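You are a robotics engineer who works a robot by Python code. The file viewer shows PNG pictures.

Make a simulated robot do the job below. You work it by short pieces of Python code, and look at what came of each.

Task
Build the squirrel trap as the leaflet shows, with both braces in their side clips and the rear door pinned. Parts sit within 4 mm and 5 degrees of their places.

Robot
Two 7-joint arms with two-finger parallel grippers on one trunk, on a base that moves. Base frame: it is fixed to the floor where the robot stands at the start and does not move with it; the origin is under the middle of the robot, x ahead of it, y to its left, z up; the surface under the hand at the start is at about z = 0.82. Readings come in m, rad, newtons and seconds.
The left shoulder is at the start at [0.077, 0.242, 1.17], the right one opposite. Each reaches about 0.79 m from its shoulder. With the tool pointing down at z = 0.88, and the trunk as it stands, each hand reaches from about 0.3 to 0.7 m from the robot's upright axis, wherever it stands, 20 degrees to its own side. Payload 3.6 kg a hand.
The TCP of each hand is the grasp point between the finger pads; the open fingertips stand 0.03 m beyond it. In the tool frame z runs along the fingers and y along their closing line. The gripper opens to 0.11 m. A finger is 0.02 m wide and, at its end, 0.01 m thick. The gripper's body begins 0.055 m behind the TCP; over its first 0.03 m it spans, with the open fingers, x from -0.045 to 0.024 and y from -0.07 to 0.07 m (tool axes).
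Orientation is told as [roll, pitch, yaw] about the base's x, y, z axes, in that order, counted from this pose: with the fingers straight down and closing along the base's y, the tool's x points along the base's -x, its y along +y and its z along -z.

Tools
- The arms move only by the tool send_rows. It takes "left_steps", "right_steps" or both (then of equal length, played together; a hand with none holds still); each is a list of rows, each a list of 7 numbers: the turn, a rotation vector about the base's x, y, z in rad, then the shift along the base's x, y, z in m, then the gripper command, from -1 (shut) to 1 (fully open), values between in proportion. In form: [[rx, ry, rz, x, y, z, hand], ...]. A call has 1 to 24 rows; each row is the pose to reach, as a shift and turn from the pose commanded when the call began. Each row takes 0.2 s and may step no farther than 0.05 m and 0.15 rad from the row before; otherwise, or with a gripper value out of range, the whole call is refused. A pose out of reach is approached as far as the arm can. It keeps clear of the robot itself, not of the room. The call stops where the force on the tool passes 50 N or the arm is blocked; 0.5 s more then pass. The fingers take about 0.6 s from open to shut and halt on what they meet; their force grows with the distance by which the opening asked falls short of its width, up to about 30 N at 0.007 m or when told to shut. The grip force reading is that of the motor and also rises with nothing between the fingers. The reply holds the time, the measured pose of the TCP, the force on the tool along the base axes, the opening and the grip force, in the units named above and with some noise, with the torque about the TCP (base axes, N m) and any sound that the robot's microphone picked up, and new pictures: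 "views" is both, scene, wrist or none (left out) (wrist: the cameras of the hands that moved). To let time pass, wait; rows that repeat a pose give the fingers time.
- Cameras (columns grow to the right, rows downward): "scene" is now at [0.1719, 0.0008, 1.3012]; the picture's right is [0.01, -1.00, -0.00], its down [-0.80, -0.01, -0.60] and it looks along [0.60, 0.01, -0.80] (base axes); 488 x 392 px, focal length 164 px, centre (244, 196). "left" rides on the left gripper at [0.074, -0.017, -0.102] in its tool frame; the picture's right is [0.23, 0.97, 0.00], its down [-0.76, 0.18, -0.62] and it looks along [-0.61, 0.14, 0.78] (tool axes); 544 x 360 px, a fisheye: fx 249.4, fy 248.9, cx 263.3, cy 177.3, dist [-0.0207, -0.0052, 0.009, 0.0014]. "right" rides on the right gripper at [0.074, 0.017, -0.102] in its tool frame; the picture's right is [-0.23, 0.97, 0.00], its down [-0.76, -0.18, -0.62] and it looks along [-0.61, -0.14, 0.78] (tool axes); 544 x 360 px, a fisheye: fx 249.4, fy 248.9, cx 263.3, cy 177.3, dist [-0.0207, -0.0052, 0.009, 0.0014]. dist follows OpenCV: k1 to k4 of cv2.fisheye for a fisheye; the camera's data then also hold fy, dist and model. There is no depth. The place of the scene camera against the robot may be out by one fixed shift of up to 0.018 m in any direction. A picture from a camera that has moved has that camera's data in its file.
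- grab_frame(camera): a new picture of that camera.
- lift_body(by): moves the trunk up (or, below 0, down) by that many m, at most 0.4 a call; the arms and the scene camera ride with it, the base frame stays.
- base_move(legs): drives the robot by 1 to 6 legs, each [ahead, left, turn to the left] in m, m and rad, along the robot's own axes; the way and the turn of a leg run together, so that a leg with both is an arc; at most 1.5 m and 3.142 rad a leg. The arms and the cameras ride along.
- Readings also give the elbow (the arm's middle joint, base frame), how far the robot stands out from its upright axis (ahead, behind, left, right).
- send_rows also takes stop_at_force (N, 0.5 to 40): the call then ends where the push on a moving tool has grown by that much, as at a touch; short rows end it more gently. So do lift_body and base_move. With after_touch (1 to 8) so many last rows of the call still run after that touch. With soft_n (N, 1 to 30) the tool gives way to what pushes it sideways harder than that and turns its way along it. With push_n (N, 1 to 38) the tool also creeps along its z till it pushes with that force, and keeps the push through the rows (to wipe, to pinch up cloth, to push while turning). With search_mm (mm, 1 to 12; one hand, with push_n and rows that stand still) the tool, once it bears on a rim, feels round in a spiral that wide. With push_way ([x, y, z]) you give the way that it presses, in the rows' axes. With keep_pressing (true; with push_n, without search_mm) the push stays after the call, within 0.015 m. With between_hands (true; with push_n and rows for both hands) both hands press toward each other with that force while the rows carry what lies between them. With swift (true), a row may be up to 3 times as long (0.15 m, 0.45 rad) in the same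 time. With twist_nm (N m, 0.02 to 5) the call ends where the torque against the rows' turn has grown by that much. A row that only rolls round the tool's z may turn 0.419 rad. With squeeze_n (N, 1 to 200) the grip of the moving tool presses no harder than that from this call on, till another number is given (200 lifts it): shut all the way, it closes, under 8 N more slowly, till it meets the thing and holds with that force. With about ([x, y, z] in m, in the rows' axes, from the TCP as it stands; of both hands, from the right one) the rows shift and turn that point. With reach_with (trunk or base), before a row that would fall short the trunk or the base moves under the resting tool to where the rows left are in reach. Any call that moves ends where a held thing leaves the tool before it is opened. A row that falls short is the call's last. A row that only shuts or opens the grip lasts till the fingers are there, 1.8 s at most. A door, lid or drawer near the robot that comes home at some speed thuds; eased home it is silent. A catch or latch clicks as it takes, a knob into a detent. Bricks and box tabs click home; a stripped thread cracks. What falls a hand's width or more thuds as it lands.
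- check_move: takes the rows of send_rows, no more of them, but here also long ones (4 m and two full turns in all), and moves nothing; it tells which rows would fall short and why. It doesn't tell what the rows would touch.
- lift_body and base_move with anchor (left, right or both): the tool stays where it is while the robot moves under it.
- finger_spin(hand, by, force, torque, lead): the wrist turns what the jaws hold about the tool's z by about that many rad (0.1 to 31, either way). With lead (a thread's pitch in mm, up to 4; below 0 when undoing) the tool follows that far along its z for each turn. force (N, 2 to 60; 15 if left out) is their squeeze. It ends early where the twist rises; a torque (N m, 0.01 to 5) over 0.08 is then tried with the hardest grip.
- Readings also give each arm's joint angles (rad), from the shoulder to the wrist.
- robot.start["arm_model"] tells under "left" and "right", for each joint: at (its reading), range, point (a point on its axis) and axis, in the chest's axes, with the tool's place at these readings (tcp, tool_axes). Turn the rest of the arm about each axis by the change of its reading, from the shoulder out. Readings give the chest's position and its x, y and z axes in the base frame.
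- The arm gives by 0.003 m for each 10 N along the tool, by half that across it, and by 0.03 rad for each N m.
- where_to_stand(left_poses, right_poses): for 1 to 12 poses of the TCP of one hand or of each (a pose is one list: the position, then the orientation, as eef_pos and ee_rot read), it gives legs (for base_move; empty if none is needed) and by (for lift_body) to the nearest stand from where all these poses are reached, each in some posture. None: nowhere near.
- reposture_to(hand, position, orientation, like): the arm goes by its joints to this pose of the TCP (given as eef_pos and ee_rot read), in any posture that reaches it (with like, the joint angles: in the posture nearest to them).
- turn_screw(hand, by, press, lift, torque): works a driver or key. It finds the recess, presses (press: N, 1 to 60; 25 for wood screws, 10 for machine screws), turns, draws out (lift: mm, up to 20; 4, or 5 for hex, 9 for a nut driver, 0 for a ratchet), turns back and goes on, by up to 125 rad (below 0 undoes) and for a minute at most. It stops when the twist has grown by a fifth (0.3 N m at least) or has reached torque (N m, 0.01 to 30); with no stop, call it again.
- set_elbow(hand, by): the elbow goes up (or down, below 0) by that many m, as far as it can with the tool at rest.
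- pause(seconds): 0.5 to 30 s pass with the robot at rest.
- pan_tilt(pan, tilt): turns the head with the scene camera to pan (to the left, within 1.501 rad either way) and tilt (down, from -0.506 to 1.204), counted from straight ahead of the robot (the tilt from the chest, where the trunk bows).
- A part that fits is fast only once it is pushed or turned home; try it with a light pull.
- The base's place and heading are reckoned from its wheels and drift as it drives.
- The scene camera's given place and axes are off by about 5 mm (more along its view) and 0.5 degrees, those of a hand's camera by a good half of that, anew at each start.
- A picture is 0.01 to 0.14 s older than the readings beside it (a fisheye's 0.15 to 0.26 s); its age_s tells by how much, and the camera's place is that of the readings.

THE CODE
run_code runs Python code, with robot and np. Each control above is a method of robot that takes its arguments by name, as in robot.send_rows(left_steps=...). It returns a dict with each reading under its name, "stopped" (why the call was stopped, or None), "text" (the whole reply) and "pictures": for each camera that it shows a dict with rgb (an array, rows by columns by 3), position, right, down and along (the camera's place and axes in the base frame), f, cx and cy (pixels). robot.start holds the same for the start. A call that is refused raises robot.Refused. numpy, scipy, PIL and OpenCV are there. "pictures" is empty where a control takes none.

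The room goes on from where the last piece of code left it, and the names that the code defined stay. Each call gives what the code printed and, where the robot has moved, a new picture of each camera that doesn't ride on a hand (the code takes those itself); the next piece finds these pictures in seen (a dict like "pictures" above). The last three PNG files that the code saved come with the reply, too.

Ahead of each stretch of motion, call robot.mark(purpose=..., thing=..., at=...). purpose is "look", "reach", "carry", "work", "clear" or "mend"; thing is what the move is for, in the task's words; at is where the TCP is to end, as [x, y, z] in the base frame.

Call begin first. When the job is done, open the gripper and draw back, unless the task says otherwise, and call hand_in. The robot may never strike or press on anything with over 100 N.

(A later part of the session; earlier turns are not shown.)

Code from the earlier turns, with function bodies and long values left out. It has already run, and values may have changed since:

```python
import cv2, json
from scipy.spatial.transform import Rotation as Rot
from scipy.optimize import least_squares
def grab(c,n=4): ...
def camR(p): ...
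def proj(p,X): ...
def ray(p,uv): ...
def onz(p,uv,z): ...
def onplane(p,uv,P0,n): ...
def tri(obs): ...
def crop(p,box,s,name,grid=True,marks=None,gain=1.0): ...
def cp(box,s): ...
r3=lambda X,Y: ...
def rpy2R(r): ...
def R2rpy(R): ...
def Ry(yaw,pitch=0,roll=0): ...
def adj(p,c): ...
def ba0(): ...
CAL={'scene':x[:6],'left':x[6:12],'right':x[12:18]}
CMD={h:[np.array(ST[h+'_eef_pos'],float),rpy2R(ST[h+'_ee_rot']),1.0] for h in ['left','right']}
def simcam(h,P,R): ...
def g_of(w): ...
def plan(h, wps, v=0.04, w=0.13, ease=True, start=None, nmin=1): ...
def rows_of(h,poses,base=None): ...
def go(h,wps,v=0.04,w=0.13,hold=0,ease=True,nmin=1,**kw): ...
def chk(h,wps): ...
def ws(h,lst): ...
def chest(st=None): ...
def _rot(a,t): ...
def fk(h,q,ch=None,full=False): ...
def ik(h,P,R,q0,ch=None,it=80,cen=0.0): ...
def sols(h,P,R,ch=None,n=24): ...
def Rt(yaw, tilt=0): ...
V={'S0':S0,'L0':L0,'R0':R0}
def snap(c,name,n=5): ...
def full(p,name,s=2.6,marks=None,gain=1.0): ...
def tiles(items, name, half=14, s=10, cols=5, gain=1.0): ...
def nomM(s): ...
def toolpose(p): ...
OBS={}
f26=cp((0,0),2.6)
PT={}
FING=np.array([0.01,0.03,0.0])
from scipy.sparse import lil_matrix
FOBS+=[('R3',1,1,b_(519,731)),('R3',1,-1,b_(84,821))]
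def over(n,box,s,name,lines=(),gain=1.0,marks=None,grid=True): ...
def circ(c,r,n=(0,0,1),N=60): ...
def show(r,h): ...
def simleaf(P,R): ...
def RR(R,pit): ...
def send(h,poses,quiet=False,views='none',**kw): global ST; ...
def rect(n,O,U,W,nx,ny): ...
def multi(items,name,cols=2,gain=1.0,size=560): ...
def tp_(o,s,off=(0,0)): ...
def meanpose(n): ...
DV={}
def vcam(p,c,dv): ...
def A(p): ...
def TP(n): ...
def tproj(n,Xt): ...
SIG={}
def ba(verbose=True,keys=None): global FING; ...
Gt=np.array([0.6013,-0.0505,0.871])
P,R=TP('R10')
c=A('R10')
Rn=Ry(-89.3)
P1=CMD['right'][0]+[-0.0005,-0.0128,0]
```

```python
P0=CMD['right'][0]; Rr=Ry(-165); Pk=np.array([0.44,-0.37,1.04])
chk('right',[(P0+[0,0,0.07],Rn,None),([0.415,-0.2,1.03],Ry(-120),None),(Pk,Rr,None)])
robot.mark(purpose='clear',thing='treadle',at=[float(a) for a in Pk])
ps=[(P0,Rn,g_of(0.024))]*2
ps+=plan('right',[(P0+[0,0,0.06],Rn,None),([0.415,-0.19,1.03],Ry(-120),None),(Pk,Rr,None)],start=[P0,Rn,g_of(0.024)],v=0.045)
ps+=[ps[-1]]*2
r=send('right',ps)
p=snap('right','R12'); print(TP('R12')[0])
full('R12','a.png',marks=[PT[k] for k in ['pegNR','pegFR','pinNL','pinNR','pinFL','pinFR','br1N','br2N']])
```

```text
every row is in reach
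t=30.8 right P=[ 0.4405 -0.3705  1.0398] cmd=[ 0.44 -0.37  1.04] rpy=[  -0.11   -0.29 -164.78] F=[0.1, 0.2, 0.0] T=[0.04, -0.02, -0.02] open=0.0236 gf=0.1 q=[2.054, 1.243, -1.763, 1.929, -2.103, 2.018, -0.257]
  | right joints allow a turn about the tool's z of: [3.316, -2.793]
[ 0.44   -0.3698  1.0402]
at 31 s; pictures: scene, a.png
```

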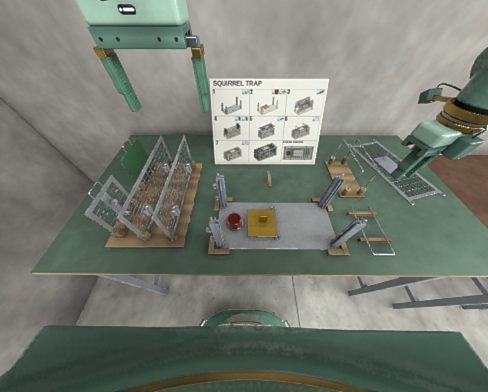

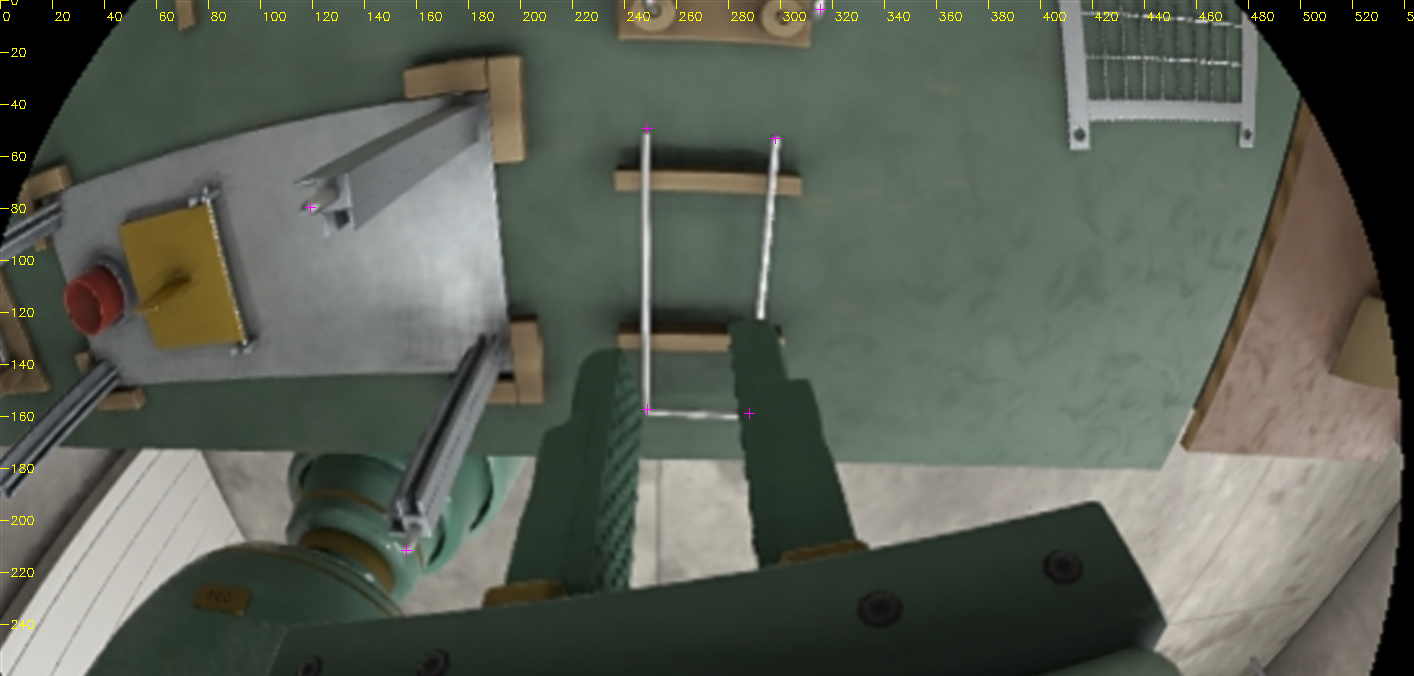

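```python
print(PT['s1N'],PT['s1F'],PT['s2N'],PT['s2F'])
CMD['left'][0]=np.array([0.4538,0.1337,1.1884]); CMD['left'][1]=Ry(0)
chk('left',[([0.505,0.214,1.03],Ry(0),None),([0.505,0.214,0.972],None,None),([0.505,0.214,1.14],None,None),([0.42,0.05,1.15],Ry(-45),None),([0.338,-0.092,1.135],Ry(-90),None),([0.338,-0.092,0.972],None,None)])
robot.mark(purpose='reach',thing='first side panel',at=[0.505,0.214,0.972])
r=go('left',[([0.505,0.214,1.06],Ry(0),g_of(0.04))],hold=2)
p=snap('left','L1'); print(TP('L1')[0])
full('L1','a.png',marks=[PT[k] for k in ['s1F','s2F','clip1N','clip1F','rdF','gdN','pegFL']])
```

```text
[0.3433 0.2123 0.9728] [0.6659 0.2159 0.9708] [0.3423 0.2911 0.9717] [0.6637 0.2948 0.9713]
every row is in reach
t=33.1 left P=[0.5045 0.2143 1.0609] cmd=[0.505 0.214 1.06 ] rpy=[-0.17  0.29  0.  ] F=[0.1, 0.1, -0.4] T=[0.0, -0.01, 0.03] open=0.0401 gf=0.0 q=[2.04, 0.747, -1.74, 1.719, 2.428, -1.927, 1.578]
  | left joints allow a turn about the tool's z of: [5.236, -1.92]
[0.505  0.2142 1.061 ]
at 33 s; pictures: scene, a.png
```

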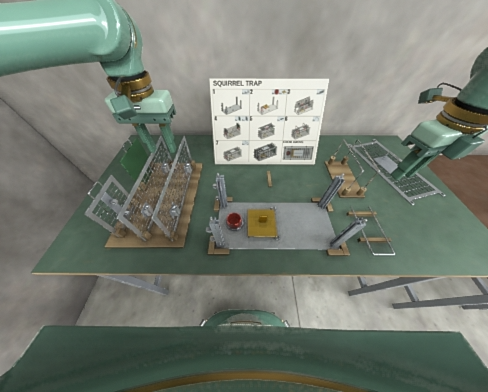

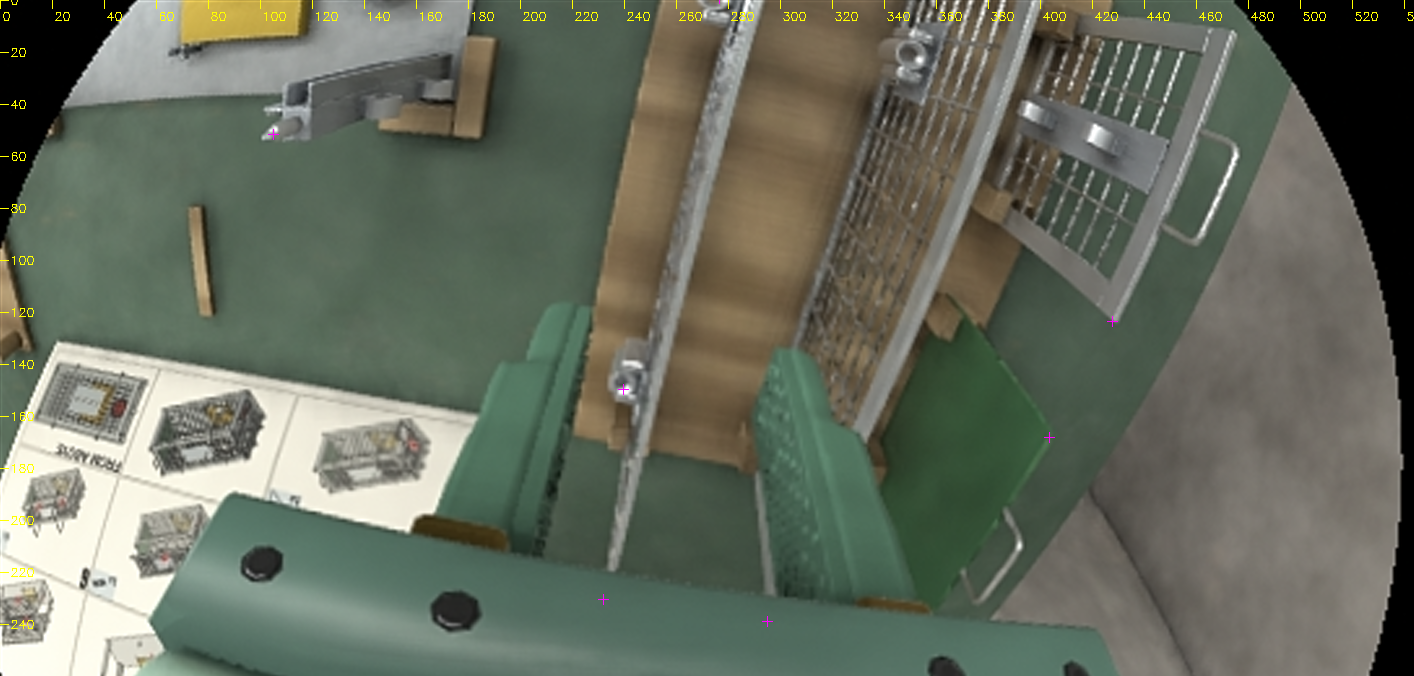

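```python
multi([('L1',(90,10,160,80)),('L1',(420,0,490,70)),('L1',(370,100,440,170)),('L1',(215,125,275,185))],'a.png',gain=1.2)
multi([('R12',(105,55,145,95)),('R12',(138,180,178,220)),('R7',(92,55,142,105)),('R7',(292,0,342,50))],'b.png',gain=1.2)
```

```text
at 33 s; pictures: a.png, b.png
```

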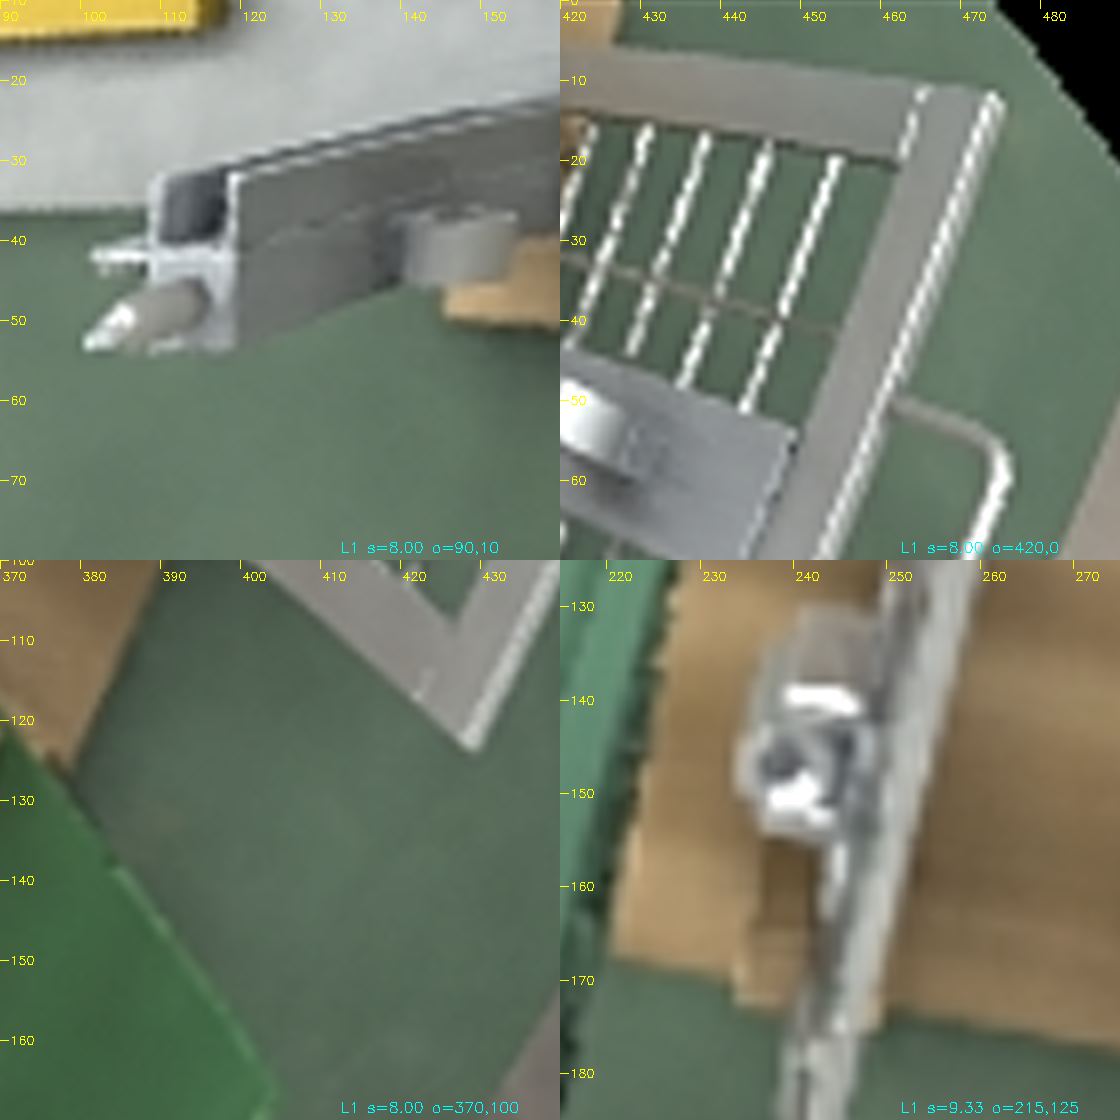

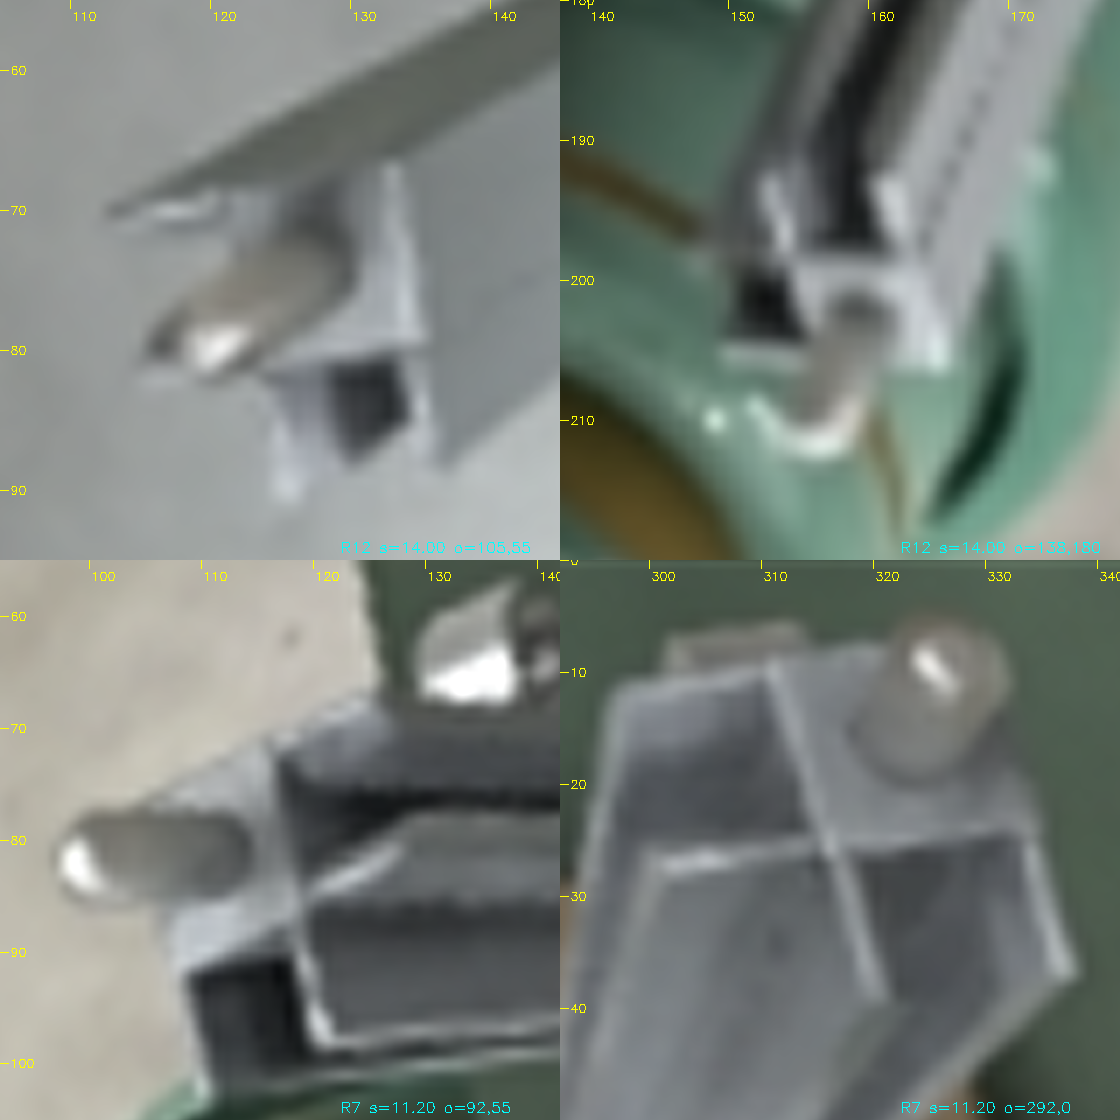

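```python
TM=np.array([0.4075,-0.0925,0.0,0.968,0.0695,0.170,0.006,0.010,0.011]) # cx,cy,yaw,ztop,a,b,c,l,hp
def Tw(X,m=None):
    m=TM if m is None else m; X=np.asarray(X,float); c,s=np.cos(m[2]),np.sin(m[2])
    return np.stack([m[0]+c*X[...,0]-s*X[...,1],m[1]+s*X[...,0]+c*X[...,1],m[3]+X[...,2]],-1)
def mloc(key,m):
    sx,sy,f=key; a,b,c,l,hp=m[4:9]; d=c-0.0003
    x,y,z={'oc':(a+c,b+c,0),'ic':(a-d,b-d,0),'so':(a+d,b-c-l,0),'si':(a-d,b-c-l,0),'do':(a-c-l,b+d,0),'di':(a-c-l,b-d,0),'peg':(a,b,hp)}[f]
    return np.array([sx*x,sy*y,z])
def mpt(key,m=None):
    m=TM if m is None else m; return Tw(mloc(key,m),m)
MOBS={}
def addm(n,sx,sy,t,**kw):
    for f,xy in kw.items(): MOBS.setdefault(n,{})[(sx,sy,f)]=t(*xy)
addm('R7',-1,1,tp_((92,55),11.2,(0,560)),ic=(302,897),so=(208,1093),si=(327,1040),di=(398,850),do=(378,692),peg=(100,857))
addm('R7',1,1,tp_((292,0),11.2,(560,560)),ic=(828,848),do=(615,692),di=(650,866),si=(882,995),so=(1072,973),peg=(953,668))
addm('R3',-1,1,tp_((80,0),10),ic=(343,333),do=(438,120),di=(466,262),si=(365,478),so=(243,520),peg=(152,266))
addm('R12',1,-1,tp_((105,55),14),oc=(397,162),do=(434,463),di=(288,497),so=(105,213),peg=(205,330))
addm('R12',-1,-1,tp_((138,180),14,(560,0)),oc=(947,368),so=(724,355),di=(767,175),do=(890,178),peg=(820,415))
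addm('L1',1,1,tp_((90,10),8),oc=(235,351),do=(236,175),di=(154,176),si=(92,257),so=(85,347),peg=(128,318))
for k,(sx,sy) in {'pegNL':(-1,1),'pegFL':(1,1),'pegFR':(1,-1),'pegNR':(-1,-1)}.items():
    for n,uv in OBS.pop(k).items():
        if n in ('S0','L0','R0'): MOBS.setdefault(n,{})[(sx,sy,'peg')]=uv
OBS['rdN']['L1']=tp_((420,0),8,(560,0))(998,93); OBS['rdF']['L1']=tp_((370,100),8,(0,560))(474,753)
OBS['gdN']['L1']=f26(1051,437); OBS['leafBR']['L1']=f26(58,341)
OBS['pinFL']['R12']=f26(647,131);OBS['pinFR']['R12']=f26(777,139);OBS['pinNL']['R12']=f26(648,412)
OBS['roofhNL']['R12']=f26(1079,134);OBS['roofhNR']['R12']=f26(1247,134)
FOBS+=[('L1',1,-1,f26(590,308)),('L1',1,1,f26(775,350)),('R12',1,1,f26(728,323))]
from scipy.optimize._numdiff import approx_derivative,group_columns
def ba(verbose=True,keys=None):
    global FING,TM
    keys=[k for k in (keys or OBS) if len(OBS[k])>1]
    X0=np.array([PT[k] if k in PT else tri([(A(n),uv) for n,uv in OBS[k].items()])[0] for k in keys])
    names=sorted({n for k in keys for n in OBS[k]}|set(MOBS)); nv=len(names); o0=21+6*nv; o1=o0+len(TM)
    byv={n:([i for i,k in enumerate(keys) if n in OBS[k]],np.array([OBS[k][n] for k in keys if n in OBS[k]]+list(MOBS.get(n,{}).values()))) for n in names}
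    tp={o[0]:toolpose(o[0]) for o in FOBS}; mp=np.array([np.r_[meanpose(n),0,0,0] for n in names])
    sg=np.array([SIG.get(n,[0.0005]*3+[0.0012]*3) for n in names]); ci={'scene':0,'left':6,'right':12}
    def f(x):
        X=x[o1:].reshape(-1,3); r=[]; dv=x[21:o0].reshape(-1,6); m=x[o0:o1]
        for j,n in enumerate(names):
            c=ci[V[n]['cam']]; XX=np.array(list(X[byv[n][0]])+[mpt(k,m) for k in MOBS.get(n,{})])
            r.append(((proj(vcam(V[n],x[c:c+6],dv[j]),XX)-byv[n][1])/0.4).ravel())
        for n,sx,sy,uv in FOBS:
            P,R=tp[n]; o=V[n]['st'][V[n]['cam']+'_opening']/2; c=ci[V[n]['cam']]
            r.append((proj(adj(V[n],x[c:c+6]),P+R@np.array([sx*x[18],sy*(o+x[20]),x[19]]))-uv)/0.4)
        r+=[x[:3]/0.012,x[3:6]/0.009,x[6:9]/0.0025,x[9:12]/0.005,x[12:15]/0.0025,x[15:18]/0.005,(x[18:21]-[0.01,0.03,0.001])/0.0005,((dv-mp)/sg).ravel()]
        return np.concatenate(r)
    x0=np.r_[CAL['scene'],CAL['left'],CAL['right'],FING,np.array([DV.get(n,m) for n,m in zip(names,mp)]).ravel(),TM,X0.ravel()]
    m=len(f(x0)); Sp=lil_matrix((m,len(x0)),dtype=int); i=0
    for j,n in enumerate(names):
        c=ci[V[n]['cam']]
        for k in byv[n][0]: Sp[i:i+2,c:c+6]=1;Sp[i:i+2,21+6*j:27+6*j]=1;Sp[i:i+2,o1+3*k:o1+3*k+3]=1;i+=2
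        for k in MOBS.get(n,{}): Sp[i:i+2,c:c+6]=1;Sp[i:i+2,21+6*j:27+6*j]=1;Sp[i:i+2,o0:o1]=1;i+=2
    for o in FOBS: c=ci[V[o[0]]['cam']];Sp[i:i+2,c:c+6]=1;Sp[i:i+2,18:21]=1;i+=2
    for k in range(o0): Sp[i+k,k]=1
    Sp=Sp.tocsr(); grp=group_columns(Sp)
    jac=lambda x:approx_derivative(f,x,method='2-point',abs_step=1e-6,sparsity=(Sp,grp)).toarray()
    s=least_squares(f,x0,jac=jac,loss='soft_l1',x_scale=1e-3,max_nfev=40)
    x=s.x; CAL.update({'scene':x[:6],'left':x[6:12],'right':x[12:18]}); FING=x[18:21]; TM=x[o0:o1]
    PT.update(dict(zip(keys,x[o1:].reshape(-1,3)))); DV.update(dict(zip(names,x[21:o0].reshape(-1,6))))
    print(x[:18].reshape(3,6),FING,'rms',np.std(s.fun)*0.4); print('TM',TM)
    print({n:(np.round((DV[n]-m_)*1000,1)).tolist() for n,m_ in zip(names,mp)})
    if verbose:
        for k in (keys if verbose is True else verbose):
            print(k,PT[k],' '.join(f"{n}:{(proj(A(n),PT[k])-uv)[0]:.1f},{(proj(A(n),PT[k])-uv)[1]:.1f}" for n,uv in OBS[k].items()))
        for n in MOBS: print(n,' '.join(f"{k[0]}{k[1]}{k[2]}:{(proj(A(n),mpt(k))-uv)[0]:.1f},{(proj(A(n),mpt(k))-uv)[1]:.1f}" for k,uv in MOBS[n].items()))
ba(['s1N','s1F','s2N','s2F','rdN','rdF','gdN','pinFL','pinFR','pinNL','pinNR','roofhNL','roofhNR','leafBR'])
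# top edge of panel 1 in L1
for uv in [(257.0,125.5),(245.5,184.5),f26(752,2),f26(616,568)]: print(onz(A('L1'),uv,0.9715))
```

```text
[[-0.0019  0.0122 -0.0031 -0.001   0.     -0.0009]
 [ 0.002   0.0001  0.0035  0.0029  0.0009 -0.0049]
 [-0.0001 -0.0012 -0.003  -0.0022  0.0017  0.0029]] [0.0098 0.0299 0.0011] rms 0.30138404285635945
TM [ 0.4067 -0.0922  0.0045  0.9658  0.0699  0.17    0.0054  0.0086  0.012 ]
{'L0': [0.1, 0.1, 0.1, 0.4, -0.2, 0.0], 'L1': [0.3, -0.4, -0.2, -0.5, 0.1, -0.1], 'R0': [0.1, -0.2, 0.0, -0.2, -0.2, -0.3], 'R1': [0.2, 0.0, 0.1, -0.0, -0.3, -0.1], 'R12': [0.1, 0.2, 0.5, 0.3, 0.0, -0.3], 'R2': [-0.4, 0.0, -0.3, 0.0, 0.4, 0.3], 'R3': [-0.6, -2.8, 1.8, -1.9, 0.2, 2.4], 'R5': [-0.1, 0.1, -0.2, 0.3, 0.1, 0.0], 'R7': [-0.7, -0.1, 0.9, -0.6, -0.8, 1.6], 'R8': [-0.6, -0.0, 0.5, -1.5, 9.8, -0.3], 'R9': [0.0, 0.3, -0.4, 0.4, -0.4, -0.2], 'S0': [-0.0, 0.0, -0.0, -0.0, 0.0, 0.0]}
s1N [0.343  0.2132 0.9713] S0:-0.6,0.1 L0:-0.3,0.0
s1F [0.666  0.2166 0.9695] S0:0.2,-0.1 L0:0.1,-0.0
s2N [0.3421 0.2924 0.97  ] S0:0.0,-0.0 L0:0.0,-0.0
s2F [0.6638 0.2957 0.9698] S0:-0.1,0.0 L0:-0.1,0.0
rdN [0.3503 0.3734 0.9696] S0:0.2,0.0 L0:0.1,-0.0 L1:0.0,0.0
rdF [0.476  0.3764 0.9687] S0:-0.2,-0.1 L0:0.3,0.3 L1:-0.3,-0.2
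gdN [0.5311 0.3755 0.9701] S0:-0.0,0.0 L0:-0.2,0.1 L1:0.1,-0.0
pinFL [ 0.4683 -0.352   0.839 ] S0:0.2,0.0 R0:0.1,-0.1 L0:-0.2,-0.2 R12:-0.1,-0.2
pinFR [ 0.467  -0.412   0.8385] S0:0.2,-0.3 R0:-0.4,-0.7 L0:0.1,0.8 R12:-0.2,-0.1
pinNL [ 0.3093 -0.3537  0.8391] S0:-0.2,-0.6 R0:-0.5,-0.4 R12:-0.1,-0.2
pinNR [ 0.3094 -0.4121  0.8386] S0:0.2,-0.3 R0:0.3,-0.0 R1:0.0,0.1
roofhNL [ 0.4958 -0.5832  0.8227] R0:0.4,0.1 R1:0.1,-0.5 R2:-0.1,0.3 R12:0.3,0.1
roofhNR [ 0.5337 -0.718   0.8225] R0:0.2,0.2 R1:-0.1,0.4 R2:0.0,-0.2 R12:0.0,0.1
leafBR [ 0.6878 -0.2885  0.8245] S0:-0.1,0.2 L0:0.1,-0.1 R0:-0.1,0.6 R3:0.1,-0.0 L1:-0.1,-0.5
R7 -11ic:-0.4,0.4 -11so:0.0,0.2 -11si:0.1,-0.1 -11di:1.0,-0.2 -11do:-0.1,-0.2 -11peg:-0.1,-0.1 11ic:0.6,-0.6 11do:-0.1,-0.1 11di:1.2,0.1 11si:-0.4,0.4 11so:-0.2,0.1 11peg:-0.7,-0.0
R3 -11ic:0.3,-0.1 -11do:0.6,0.1 -11di:-0.2,0.4 -11si:0.2,-1.5 -11so:-0.2,1.4 -11peg:-0.6,-0.2
R12 1-1oc:-0.8,-0.0 1-1do:-0.1,1.1 1-1di:-0.1,-0.1 1-1so:0.3,-0.1 1-1peg:1.1,-0.3 -1-1oc:0.1,-0.0 -1-1so:0.1,-0.2 -1-1di:-0.3,0.1 -1-1do:-0.3,0.3 -1-1peg:0.2,0.8
L1 11oc:-0.9,-0.0 11do:-0.1,0.3 11di:0.4,0.2 11si:-0.4,-0.1 11so:0.2,-0.4 11peg:0.3,0.8
S0 -11peg:0.2,1.6 11peg:-0.1,-0.0 1-1peg:0.1,0.1 -1-1peg:-0.3,-0.3
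L0 11peg:0.4,-0.1 1-1peg:0.3,0.2
R0 11peg:0.1,0.2 1-1peg:-0.1,-0.3 -1-1peg:-0.0,0.2
[0.525  0.215  0.9715]
[0.5905 0.218  0.9715]
[0.4193 0.2138 0.9715]
[0.6418 0.2179 0.9715]
at 33 s; pictures: none, as the robot has not moved
```

```python
G1=np.array([0.5045,0.2153,0.974]); Rg=Ry(0.9)
robot.mark(purpose='reach',thing='first side panel',at=[float(a) for a in G1])
ps=plan('left',[(G1+[0,0,0.04],Rg,g_of(0.032)),(G1,Rg,g_of(0.026))],v=0.03)
ps+=[(G1,Rg,-1)]*3
r=send('left',ps)
p=snap('left','L2'); print(TP('L2')[0])
full('L2','a.png',marks=[PT[k] for k in ['s1F','s2F','clip1N','clip1F','rdF','gdN']])
```

```text
t=35.3 left P=[0.5039 0.2171 0.9746] cmd=[0.5045 0.2153 0.974 ] rpy=[ 0.29 -0.11  0.74] F=[-1.6, 1.0, -1.4] T=[0.2, -0.02, -0.21] open=0.0028 gf=29.9 q=[1.854, 0.77, -1.754, 1.765, 2.182, -1.763, 1.541]
  | left joints allow a turn about the tool's z of: [5.061, -1.92]
[0.504  0.2171 0.9748]
at 35 s; pictures: scene, a.png
```

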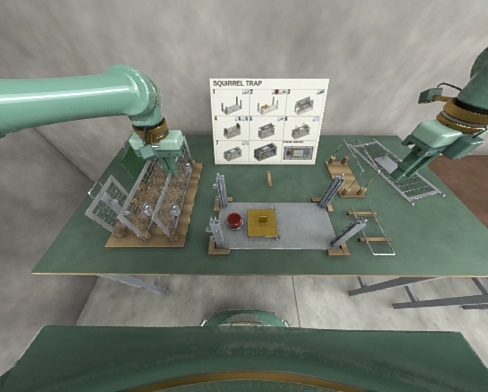

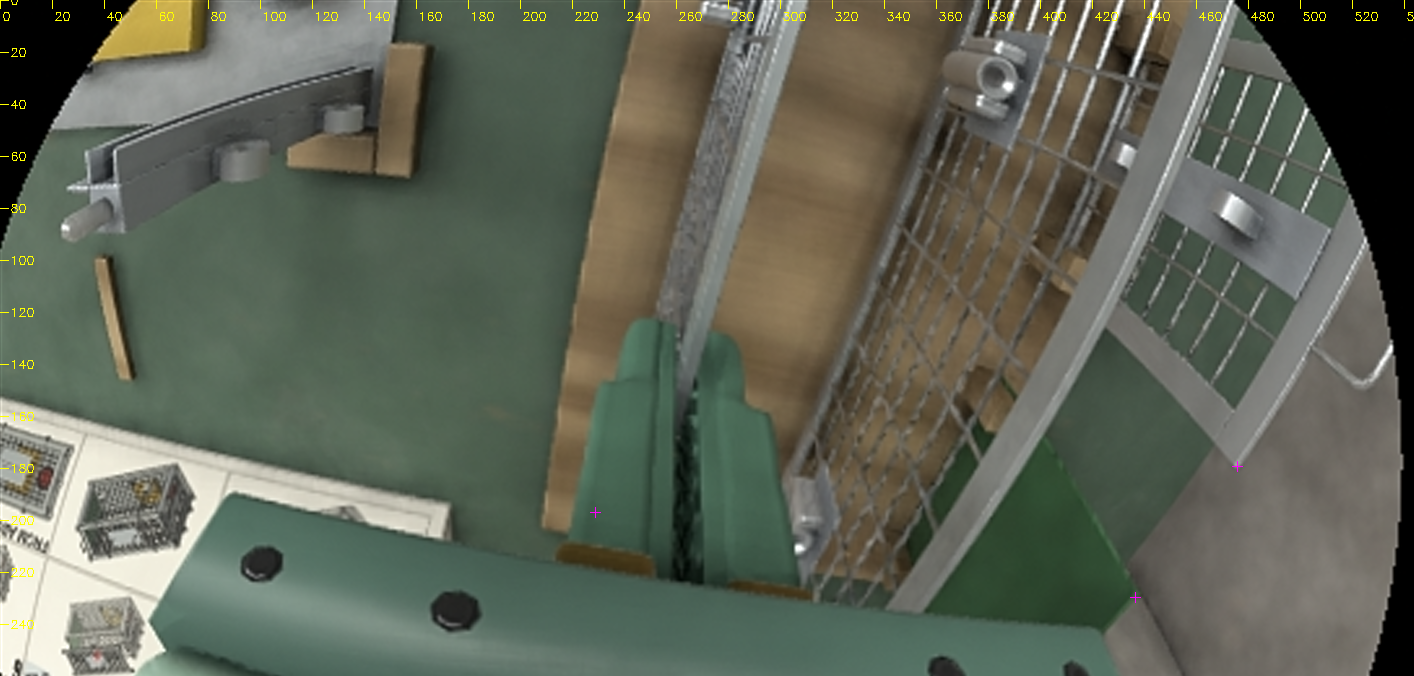

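```python
Rs=Ry(-90+np.degrees(TM[2])); Hs=Tw([-TM[4],0,0]); print(Hs)
robot.mark(purpose='carry',thing='first side panel',at=[float(Hs[0]),float(Hs[1]),0.97])
r=go('left',[([0.5045,0.2165,1.02],Ry(0.5),None),([0.50,0.21,1.12],Ry(0),None),([0.43,0.07,1.16],Ry(-45),None),([Hs[0],Hs[1]+0.01,1.15],Rs,None),([Hs[0],Hs[1],1.128],Rs,None)],v=0.04,w=0.11,hold=2)
p=snap('left','L3'); print(TP('L3')[0])
p=snap('right','R13'); p=snap('scene','S1')
pegs=[mpt((sx,sy,'peg')) for sx in (-1,1) for sy in (-1,1)]
full('L3','a.png',marks=pegs); full('R13','b.png',marks=pegs)
```

```text
[ 0.3368 -0.0925  0.9658]
t=40.0 left P=[ 0.3335 -0.0929  1.1293] cmd=[ 0.3368 -0.0925  1.128 ] rpy=[ -0.06  -0.17 -89.55] F=[-0.6, -0.1, -4.6] T=[0.02, -0.01, 0.03] open=0.0028 gf=29.9 q=[2.035, -0.07, -1.367, 1.67, 2.62, -2.117, 0.958]
  | left joints allow a turn about the tool's z of: [4.538, -2.618]
[ 0.3345 -0.0932  1.1295]
at 40 s; pictures: scene, a.png, b.png
```

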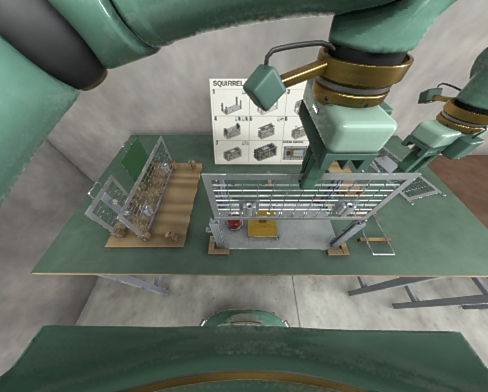

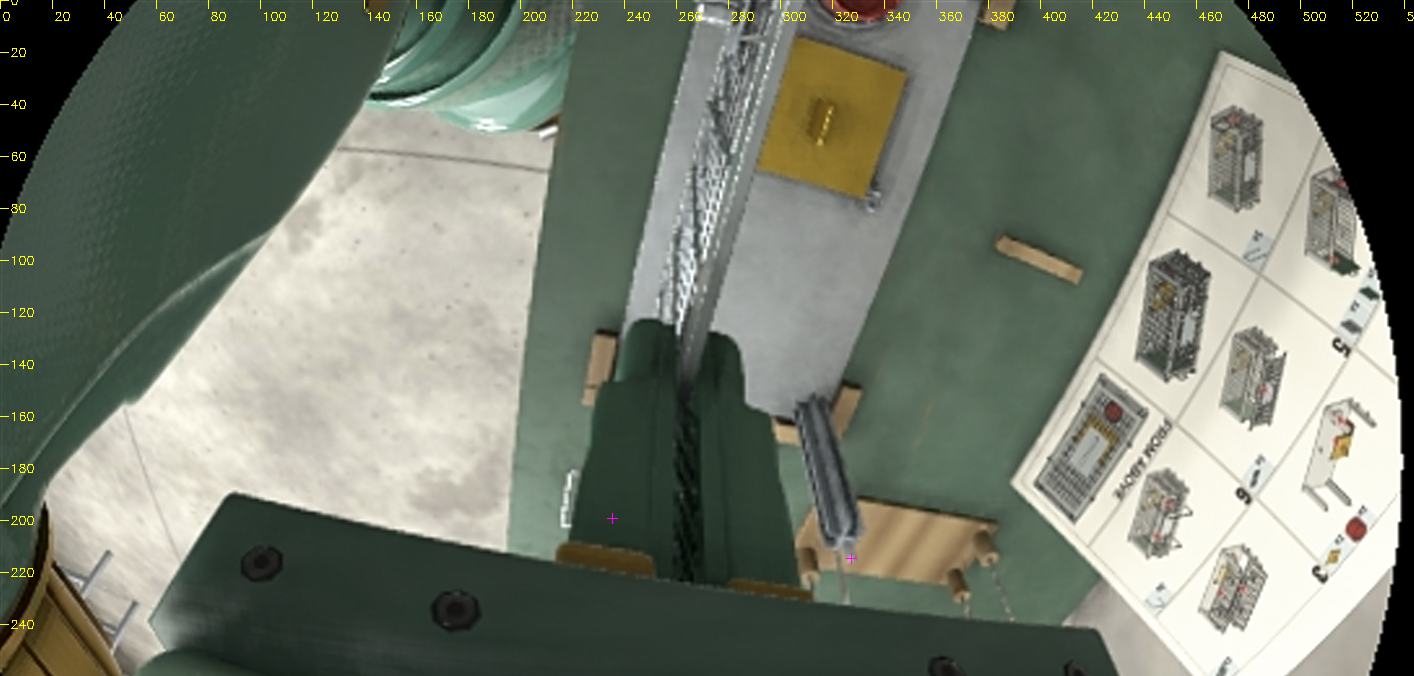

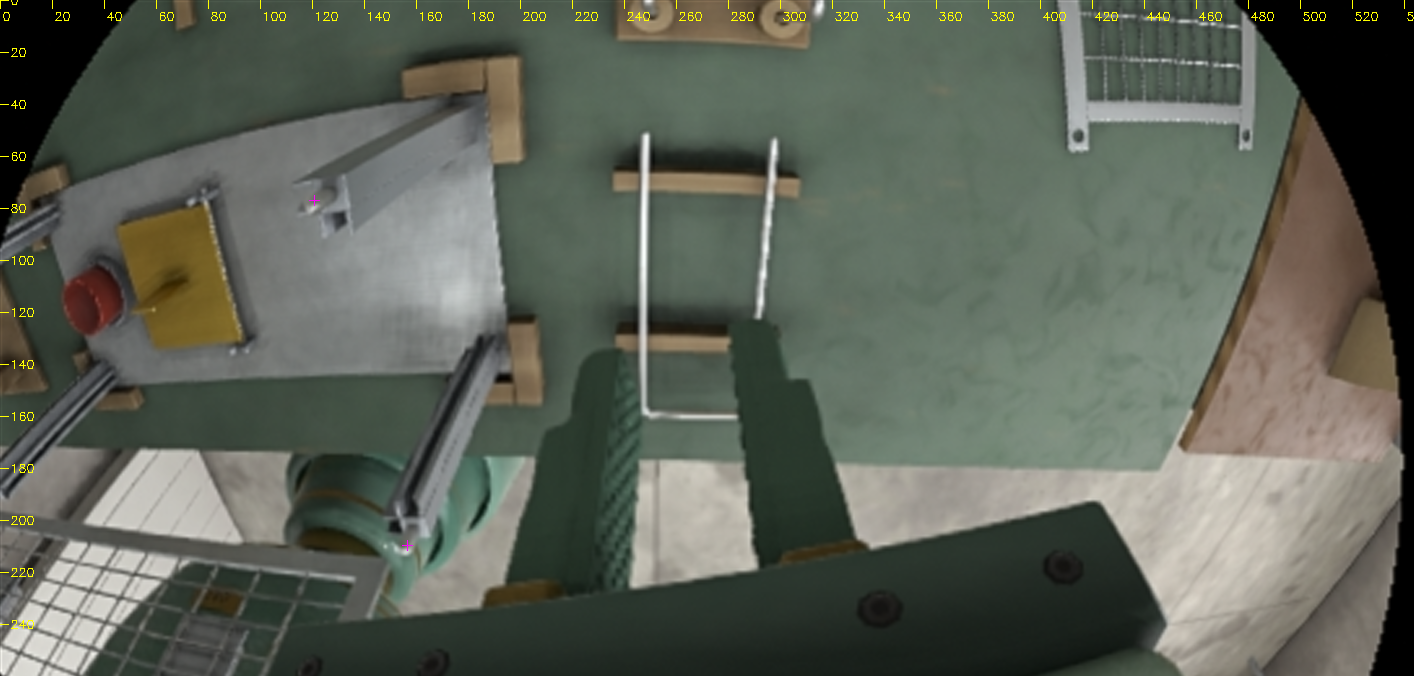

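```python
multi([('R13',(125,185,175,235)),('S1',(195,165,255,225)),('S1',(340,165,430,255)),('L3',(300,175,350,225))],'a.png',gain=1.15)
crop(V['S1'],(190,160,430,260),6,'b.png')
print(V['R13']['position'],V['R12']['position'],V['S1']['position'],V['S0']['position'])
```

```text
[ 0.5157 -0.3661  1.1427] [ 0.5161 -0.3663  1.1422] [0.1717 0.0005 1.3019] [0.1719 0.0008 1.3012]
at 40 s; pictures: a.png, b.png
```

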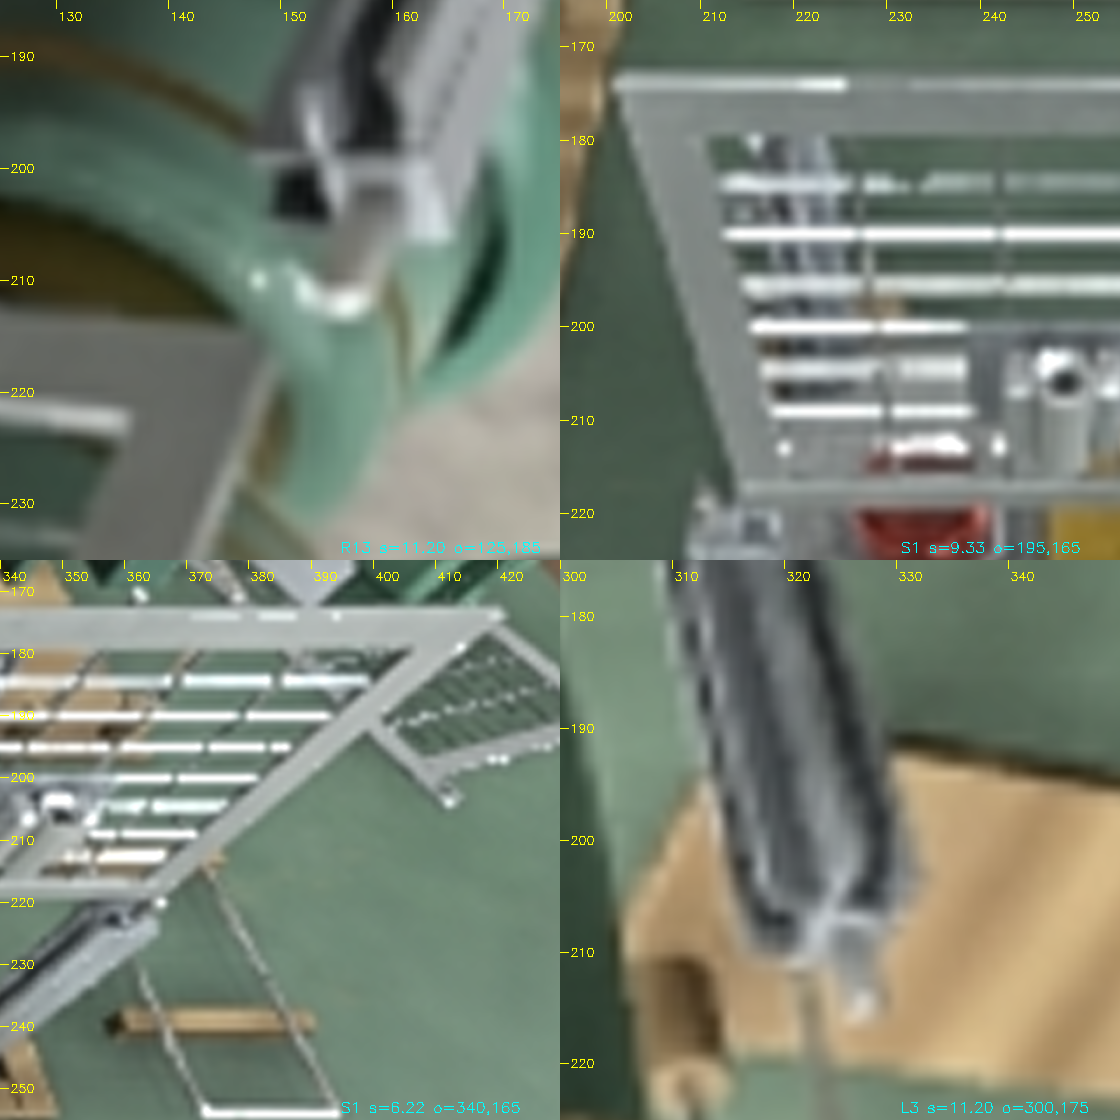

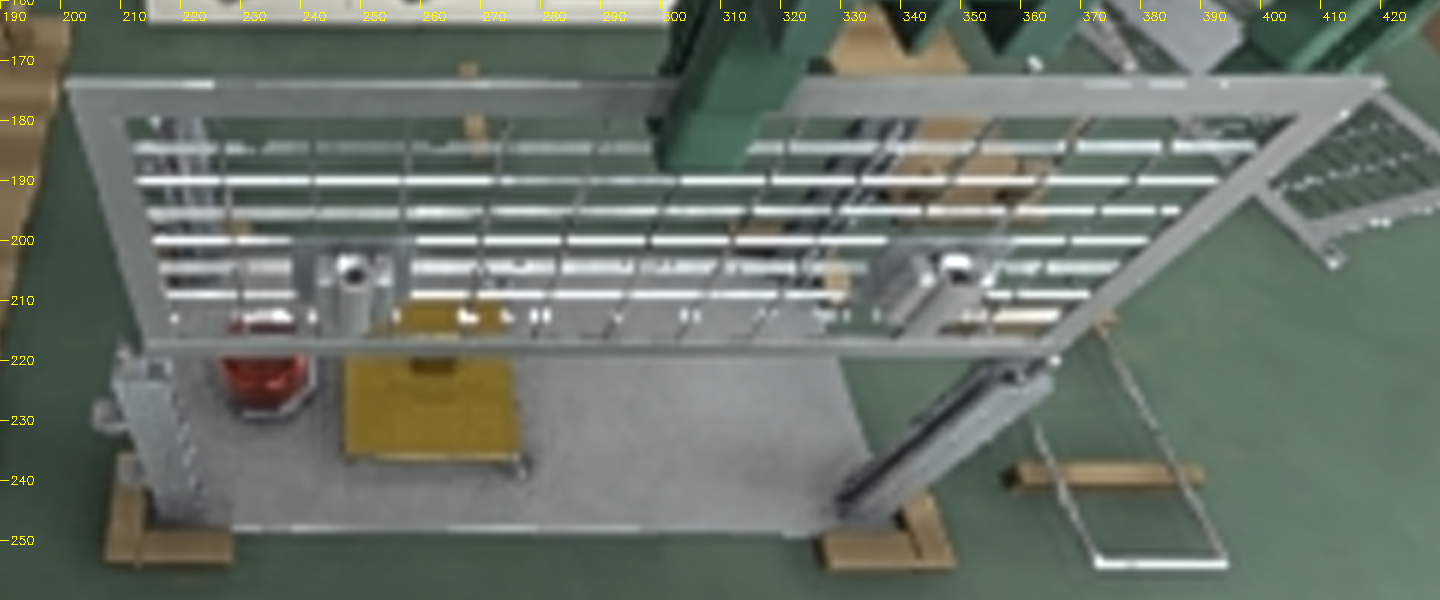

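```python
def track(n0,n1,X,half=9):
    # follow world point X from view n0 to a like view n1 by patch matching
    a=cv2.cvtColor(V[n0]['rgb'].astype(np.float32),cv2.COLOR_RGB2GRAY);b=cv2.cvtColor(V[n1]['rgb'].astype(np.float32),cv2.COLOR_RGB2GRAY)
    u0=proj(A(n0),X);u1=proj(A(n1),X)
    t=cv2.getRectSubPix(a,(2*half+1,2*half+1),tuple(map(float,u0)))
    best=None
    for st,rr in [(0.5,3),(0.1,0.5)]:
        c=u1 if best is None else best[1]
        for dx in np.arange(-rr,rr+1e-6,st):
            for dy in np.arange(-rr,rr+1e-6,st):
                q=cv2.getRectSubPix(b,(2*half+1,2*half+1),(float(c[0]+dx),float(c[1]+dy)))
                s=np.corrcoef(t.ravel(),q.ravel())[0,1]
                if best is None or s>best[0]: best=(s,c+[dx,dy])
    return best[1],best[0]
def register(n,XU,sig=(0.0007,0.0015),pr=True):
    p=V[n]; m=np.r_[meanpose(n),0,0,0]; X=np.array([a for a,b in XU]); U=np.array([b for a,b in XU]); sg=np.array([sig[0]]*3+[sig[1]]*3)
    f=lambda d:np.r_[((proj(vcam(p,CAL[p['cam']],d),X)-U)/0.35).ravel(),(d-m)/sg]
    s=least_squares(f,m,loss='soft_l1',x_scale=1e-3); DV[n]=s.x
    if pr: print(n,'dv',((s.x-m)*1000).round(1),'res',(s.fun[:-6]*0.35).round(1))
def reg_like(n0,n1,Xs,half=7):
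    XU=[]
    for X in Xs:
        u,s=track(n0,n1,X,half)
        if s>0.9: XU.append((X,u))
    register(n1,XU)
Xr=[mpt((1,-1,'peg')),mpt((-1,-1,'di')),PT['pinFL'],PT['pinFR'],PT['roofhNL'],PT['bearN'],PT['bearF'],Tw([-0.08,0.15,-0.135]),Tw([0.09,-0.19,-0.135])]
reg_like('R12','R13',Xr)
Xs=[PT['leafBL'],PT['pinNL'],PT['pinNR'],PT['rdN'],PT['gdN'],Tw([-0.09,0.19,-0.135]),Tw([-0.09,-0.19,-0.135]),PT['leafTL']]
reg_like('S0','S1',Xs,5)
def fitrect(h,n_tool,obs,L,H,top,sL=0.002,sH=0.003,th=0.004):
    # held flat part in the tool's y=0 plane; obs: (view,(sx,sz,sy),uv) sx along tool x, sz 0 top/1 bottom, sy face
    P,R=TP(n_tool)
    def pt(x,k):
        Rr=Rot.from_rotvec(x[3:6]).as_matrix()@R@Rot.from_rotvec([0,x[8],0]).as_matrix()
        return P+x[:3]+Rr@np.array([x[6]+k[0]*x[9]/2,k[2]*th/2,x[7]+k[1]*x[10]])
    x0=np.r_[np.zeros(6),0,top,0,L,H]; sg=np.r_[[0.0008]*3,[0.004]*3,0.002,0.002,0.01,sL,sH]
    f=lambda x:np.r_[np.concatenate([(proj(A(n),pt(x,k))-uv)/0.4 for n,k,uv in obs]),(x-x0)/sg]
    s=least_squares(f,x0,x_scale=1e-3,loss='soft_l1'); print('fit',s.x,'res',(s.fun[:-11]*0.4).round(1))
    return lambda k:pt(s.x,k)
def Tl(X):
    c,s=np.cos(TM[2]),np.sin(TM[2]); d=np.asarray(X)-TM[[0,1,3]]; return np.array([c*d[0]+s*d[1],-s*d[0]+c*d[1],d[2]])
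pp=fitrect('left','L3',[('S1',(1,0,-1),(200.8,174.3)),('S1',(-1,0,-1),(420.8,174.6)),('S1',(1,1,-1),(214.6,219.2)),('S1',(-1,1,-1),(363.5,219.3)),('R13',(-1,1,1),(148.9,214.5))],0.324,0.14,0.004)
for k in [(1,0,0),(-1,0,0),(1,1,0),(-1,1,0)]: print(k,Tl(pp(k))*1000)
print(proj(A('L3'),mpt((1,-1,'peg'))),(326.3,213.3))
```

```text
R13 dv [ 0.8 -0.  -0.8 -1.5 -1.1  1. ] res [-0.2  0.   0.1 -0.4 -0.2  0.2  0.1 -0.4  0.1 -0.   0.1  0.   0.2  0.1  0.2  0.2]
S1 dv [-0.2  0.   0.1 -0.3  0.2  0.5] res [ 0.   0.   0.3 -0.  -0.1  0.  -0.   0.1 -0.1 -0.  -0.1 -0.1]
fit [-0.0005 -0.0001 -0.0003  0.0005 -0.0052  0.0001 -0.0005  0.0063  0.0028  0.324   0.1394] res [ 0.  -0.3 -0.3 -0.3 -0.   0.2  1.2  0.4 -0.  -0. ]
(1, 0, 0) [-73.29   160.6513 156.7676]
(-1, 0, 0) [ -72.0797 -163.3436  157.5436]
(1, 1, 0) [-72.6111 160.3199  17.3379]
(-1, 1, 0) [ -71.4008 -163.675    18.1138]
[327.3598 214.7681] (326.3, 213.3)
at 40 s; pictures: none, as the robot has not moved
```

```python
Rs2=Ry(-90+np.degrees(TM[2])-0.2)
P1=CMD['left'][0]+[0.002,0.0016,-0.013]
r=go('left',[(P1,Rs2,None)],v=0.006,ease=False,hold=2)
p=snap('left','L4'); print(TP('L4')[0])
p=snap('right','R14'); p=snap('scene','S2')
reg_like('R12','R14',Xr); reg_like('S0','S2',Xs,5)
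multi([('R14',(130,185,170,225)),('S2',(195,165,255,230)),('S2',(345,205,375,235)),('S2',(395,165,425,195))],'a.png',gain=1.15)
```

```text
t=41.2 left P=[ 0.3371 -0.0902  1.1164] cmd=[ 0.3388 -0.0909  1.115 ] rpy=[  0.    -0.11 -90.01] F=[-1.1, -0.1, -4.3] T=[-0.01, -0.02, -0.02] open=0.0028 gf=30.2 q=[1.993, -0.066, -1.365, 1.691, 2.587, -2.128, 0.967]
  | left joints allow a turn about the tool's z of: [4.538, -2.618]
[ 0.3374 -0.09    1.1164]
R14 dv [ 0.7 -0.3 -0.8 -0.9 -0.8  1. ] res [ 0.  -0.2 -0.2  0.   0.  -0.2  0.1 -0.1 -0.1  0.1  0.1  0.   0.1  0.   0.2  0.2]
S2 dv [-0.1  0.1 -0.1 -0.2  0.2  0.2] res [ 0.  -0.1  0.1 -0.   0.   0.1  0.1  0.2 -0.2  0.  -0.1 -0.1]
at 41 s; pictures: scene, a.png
```

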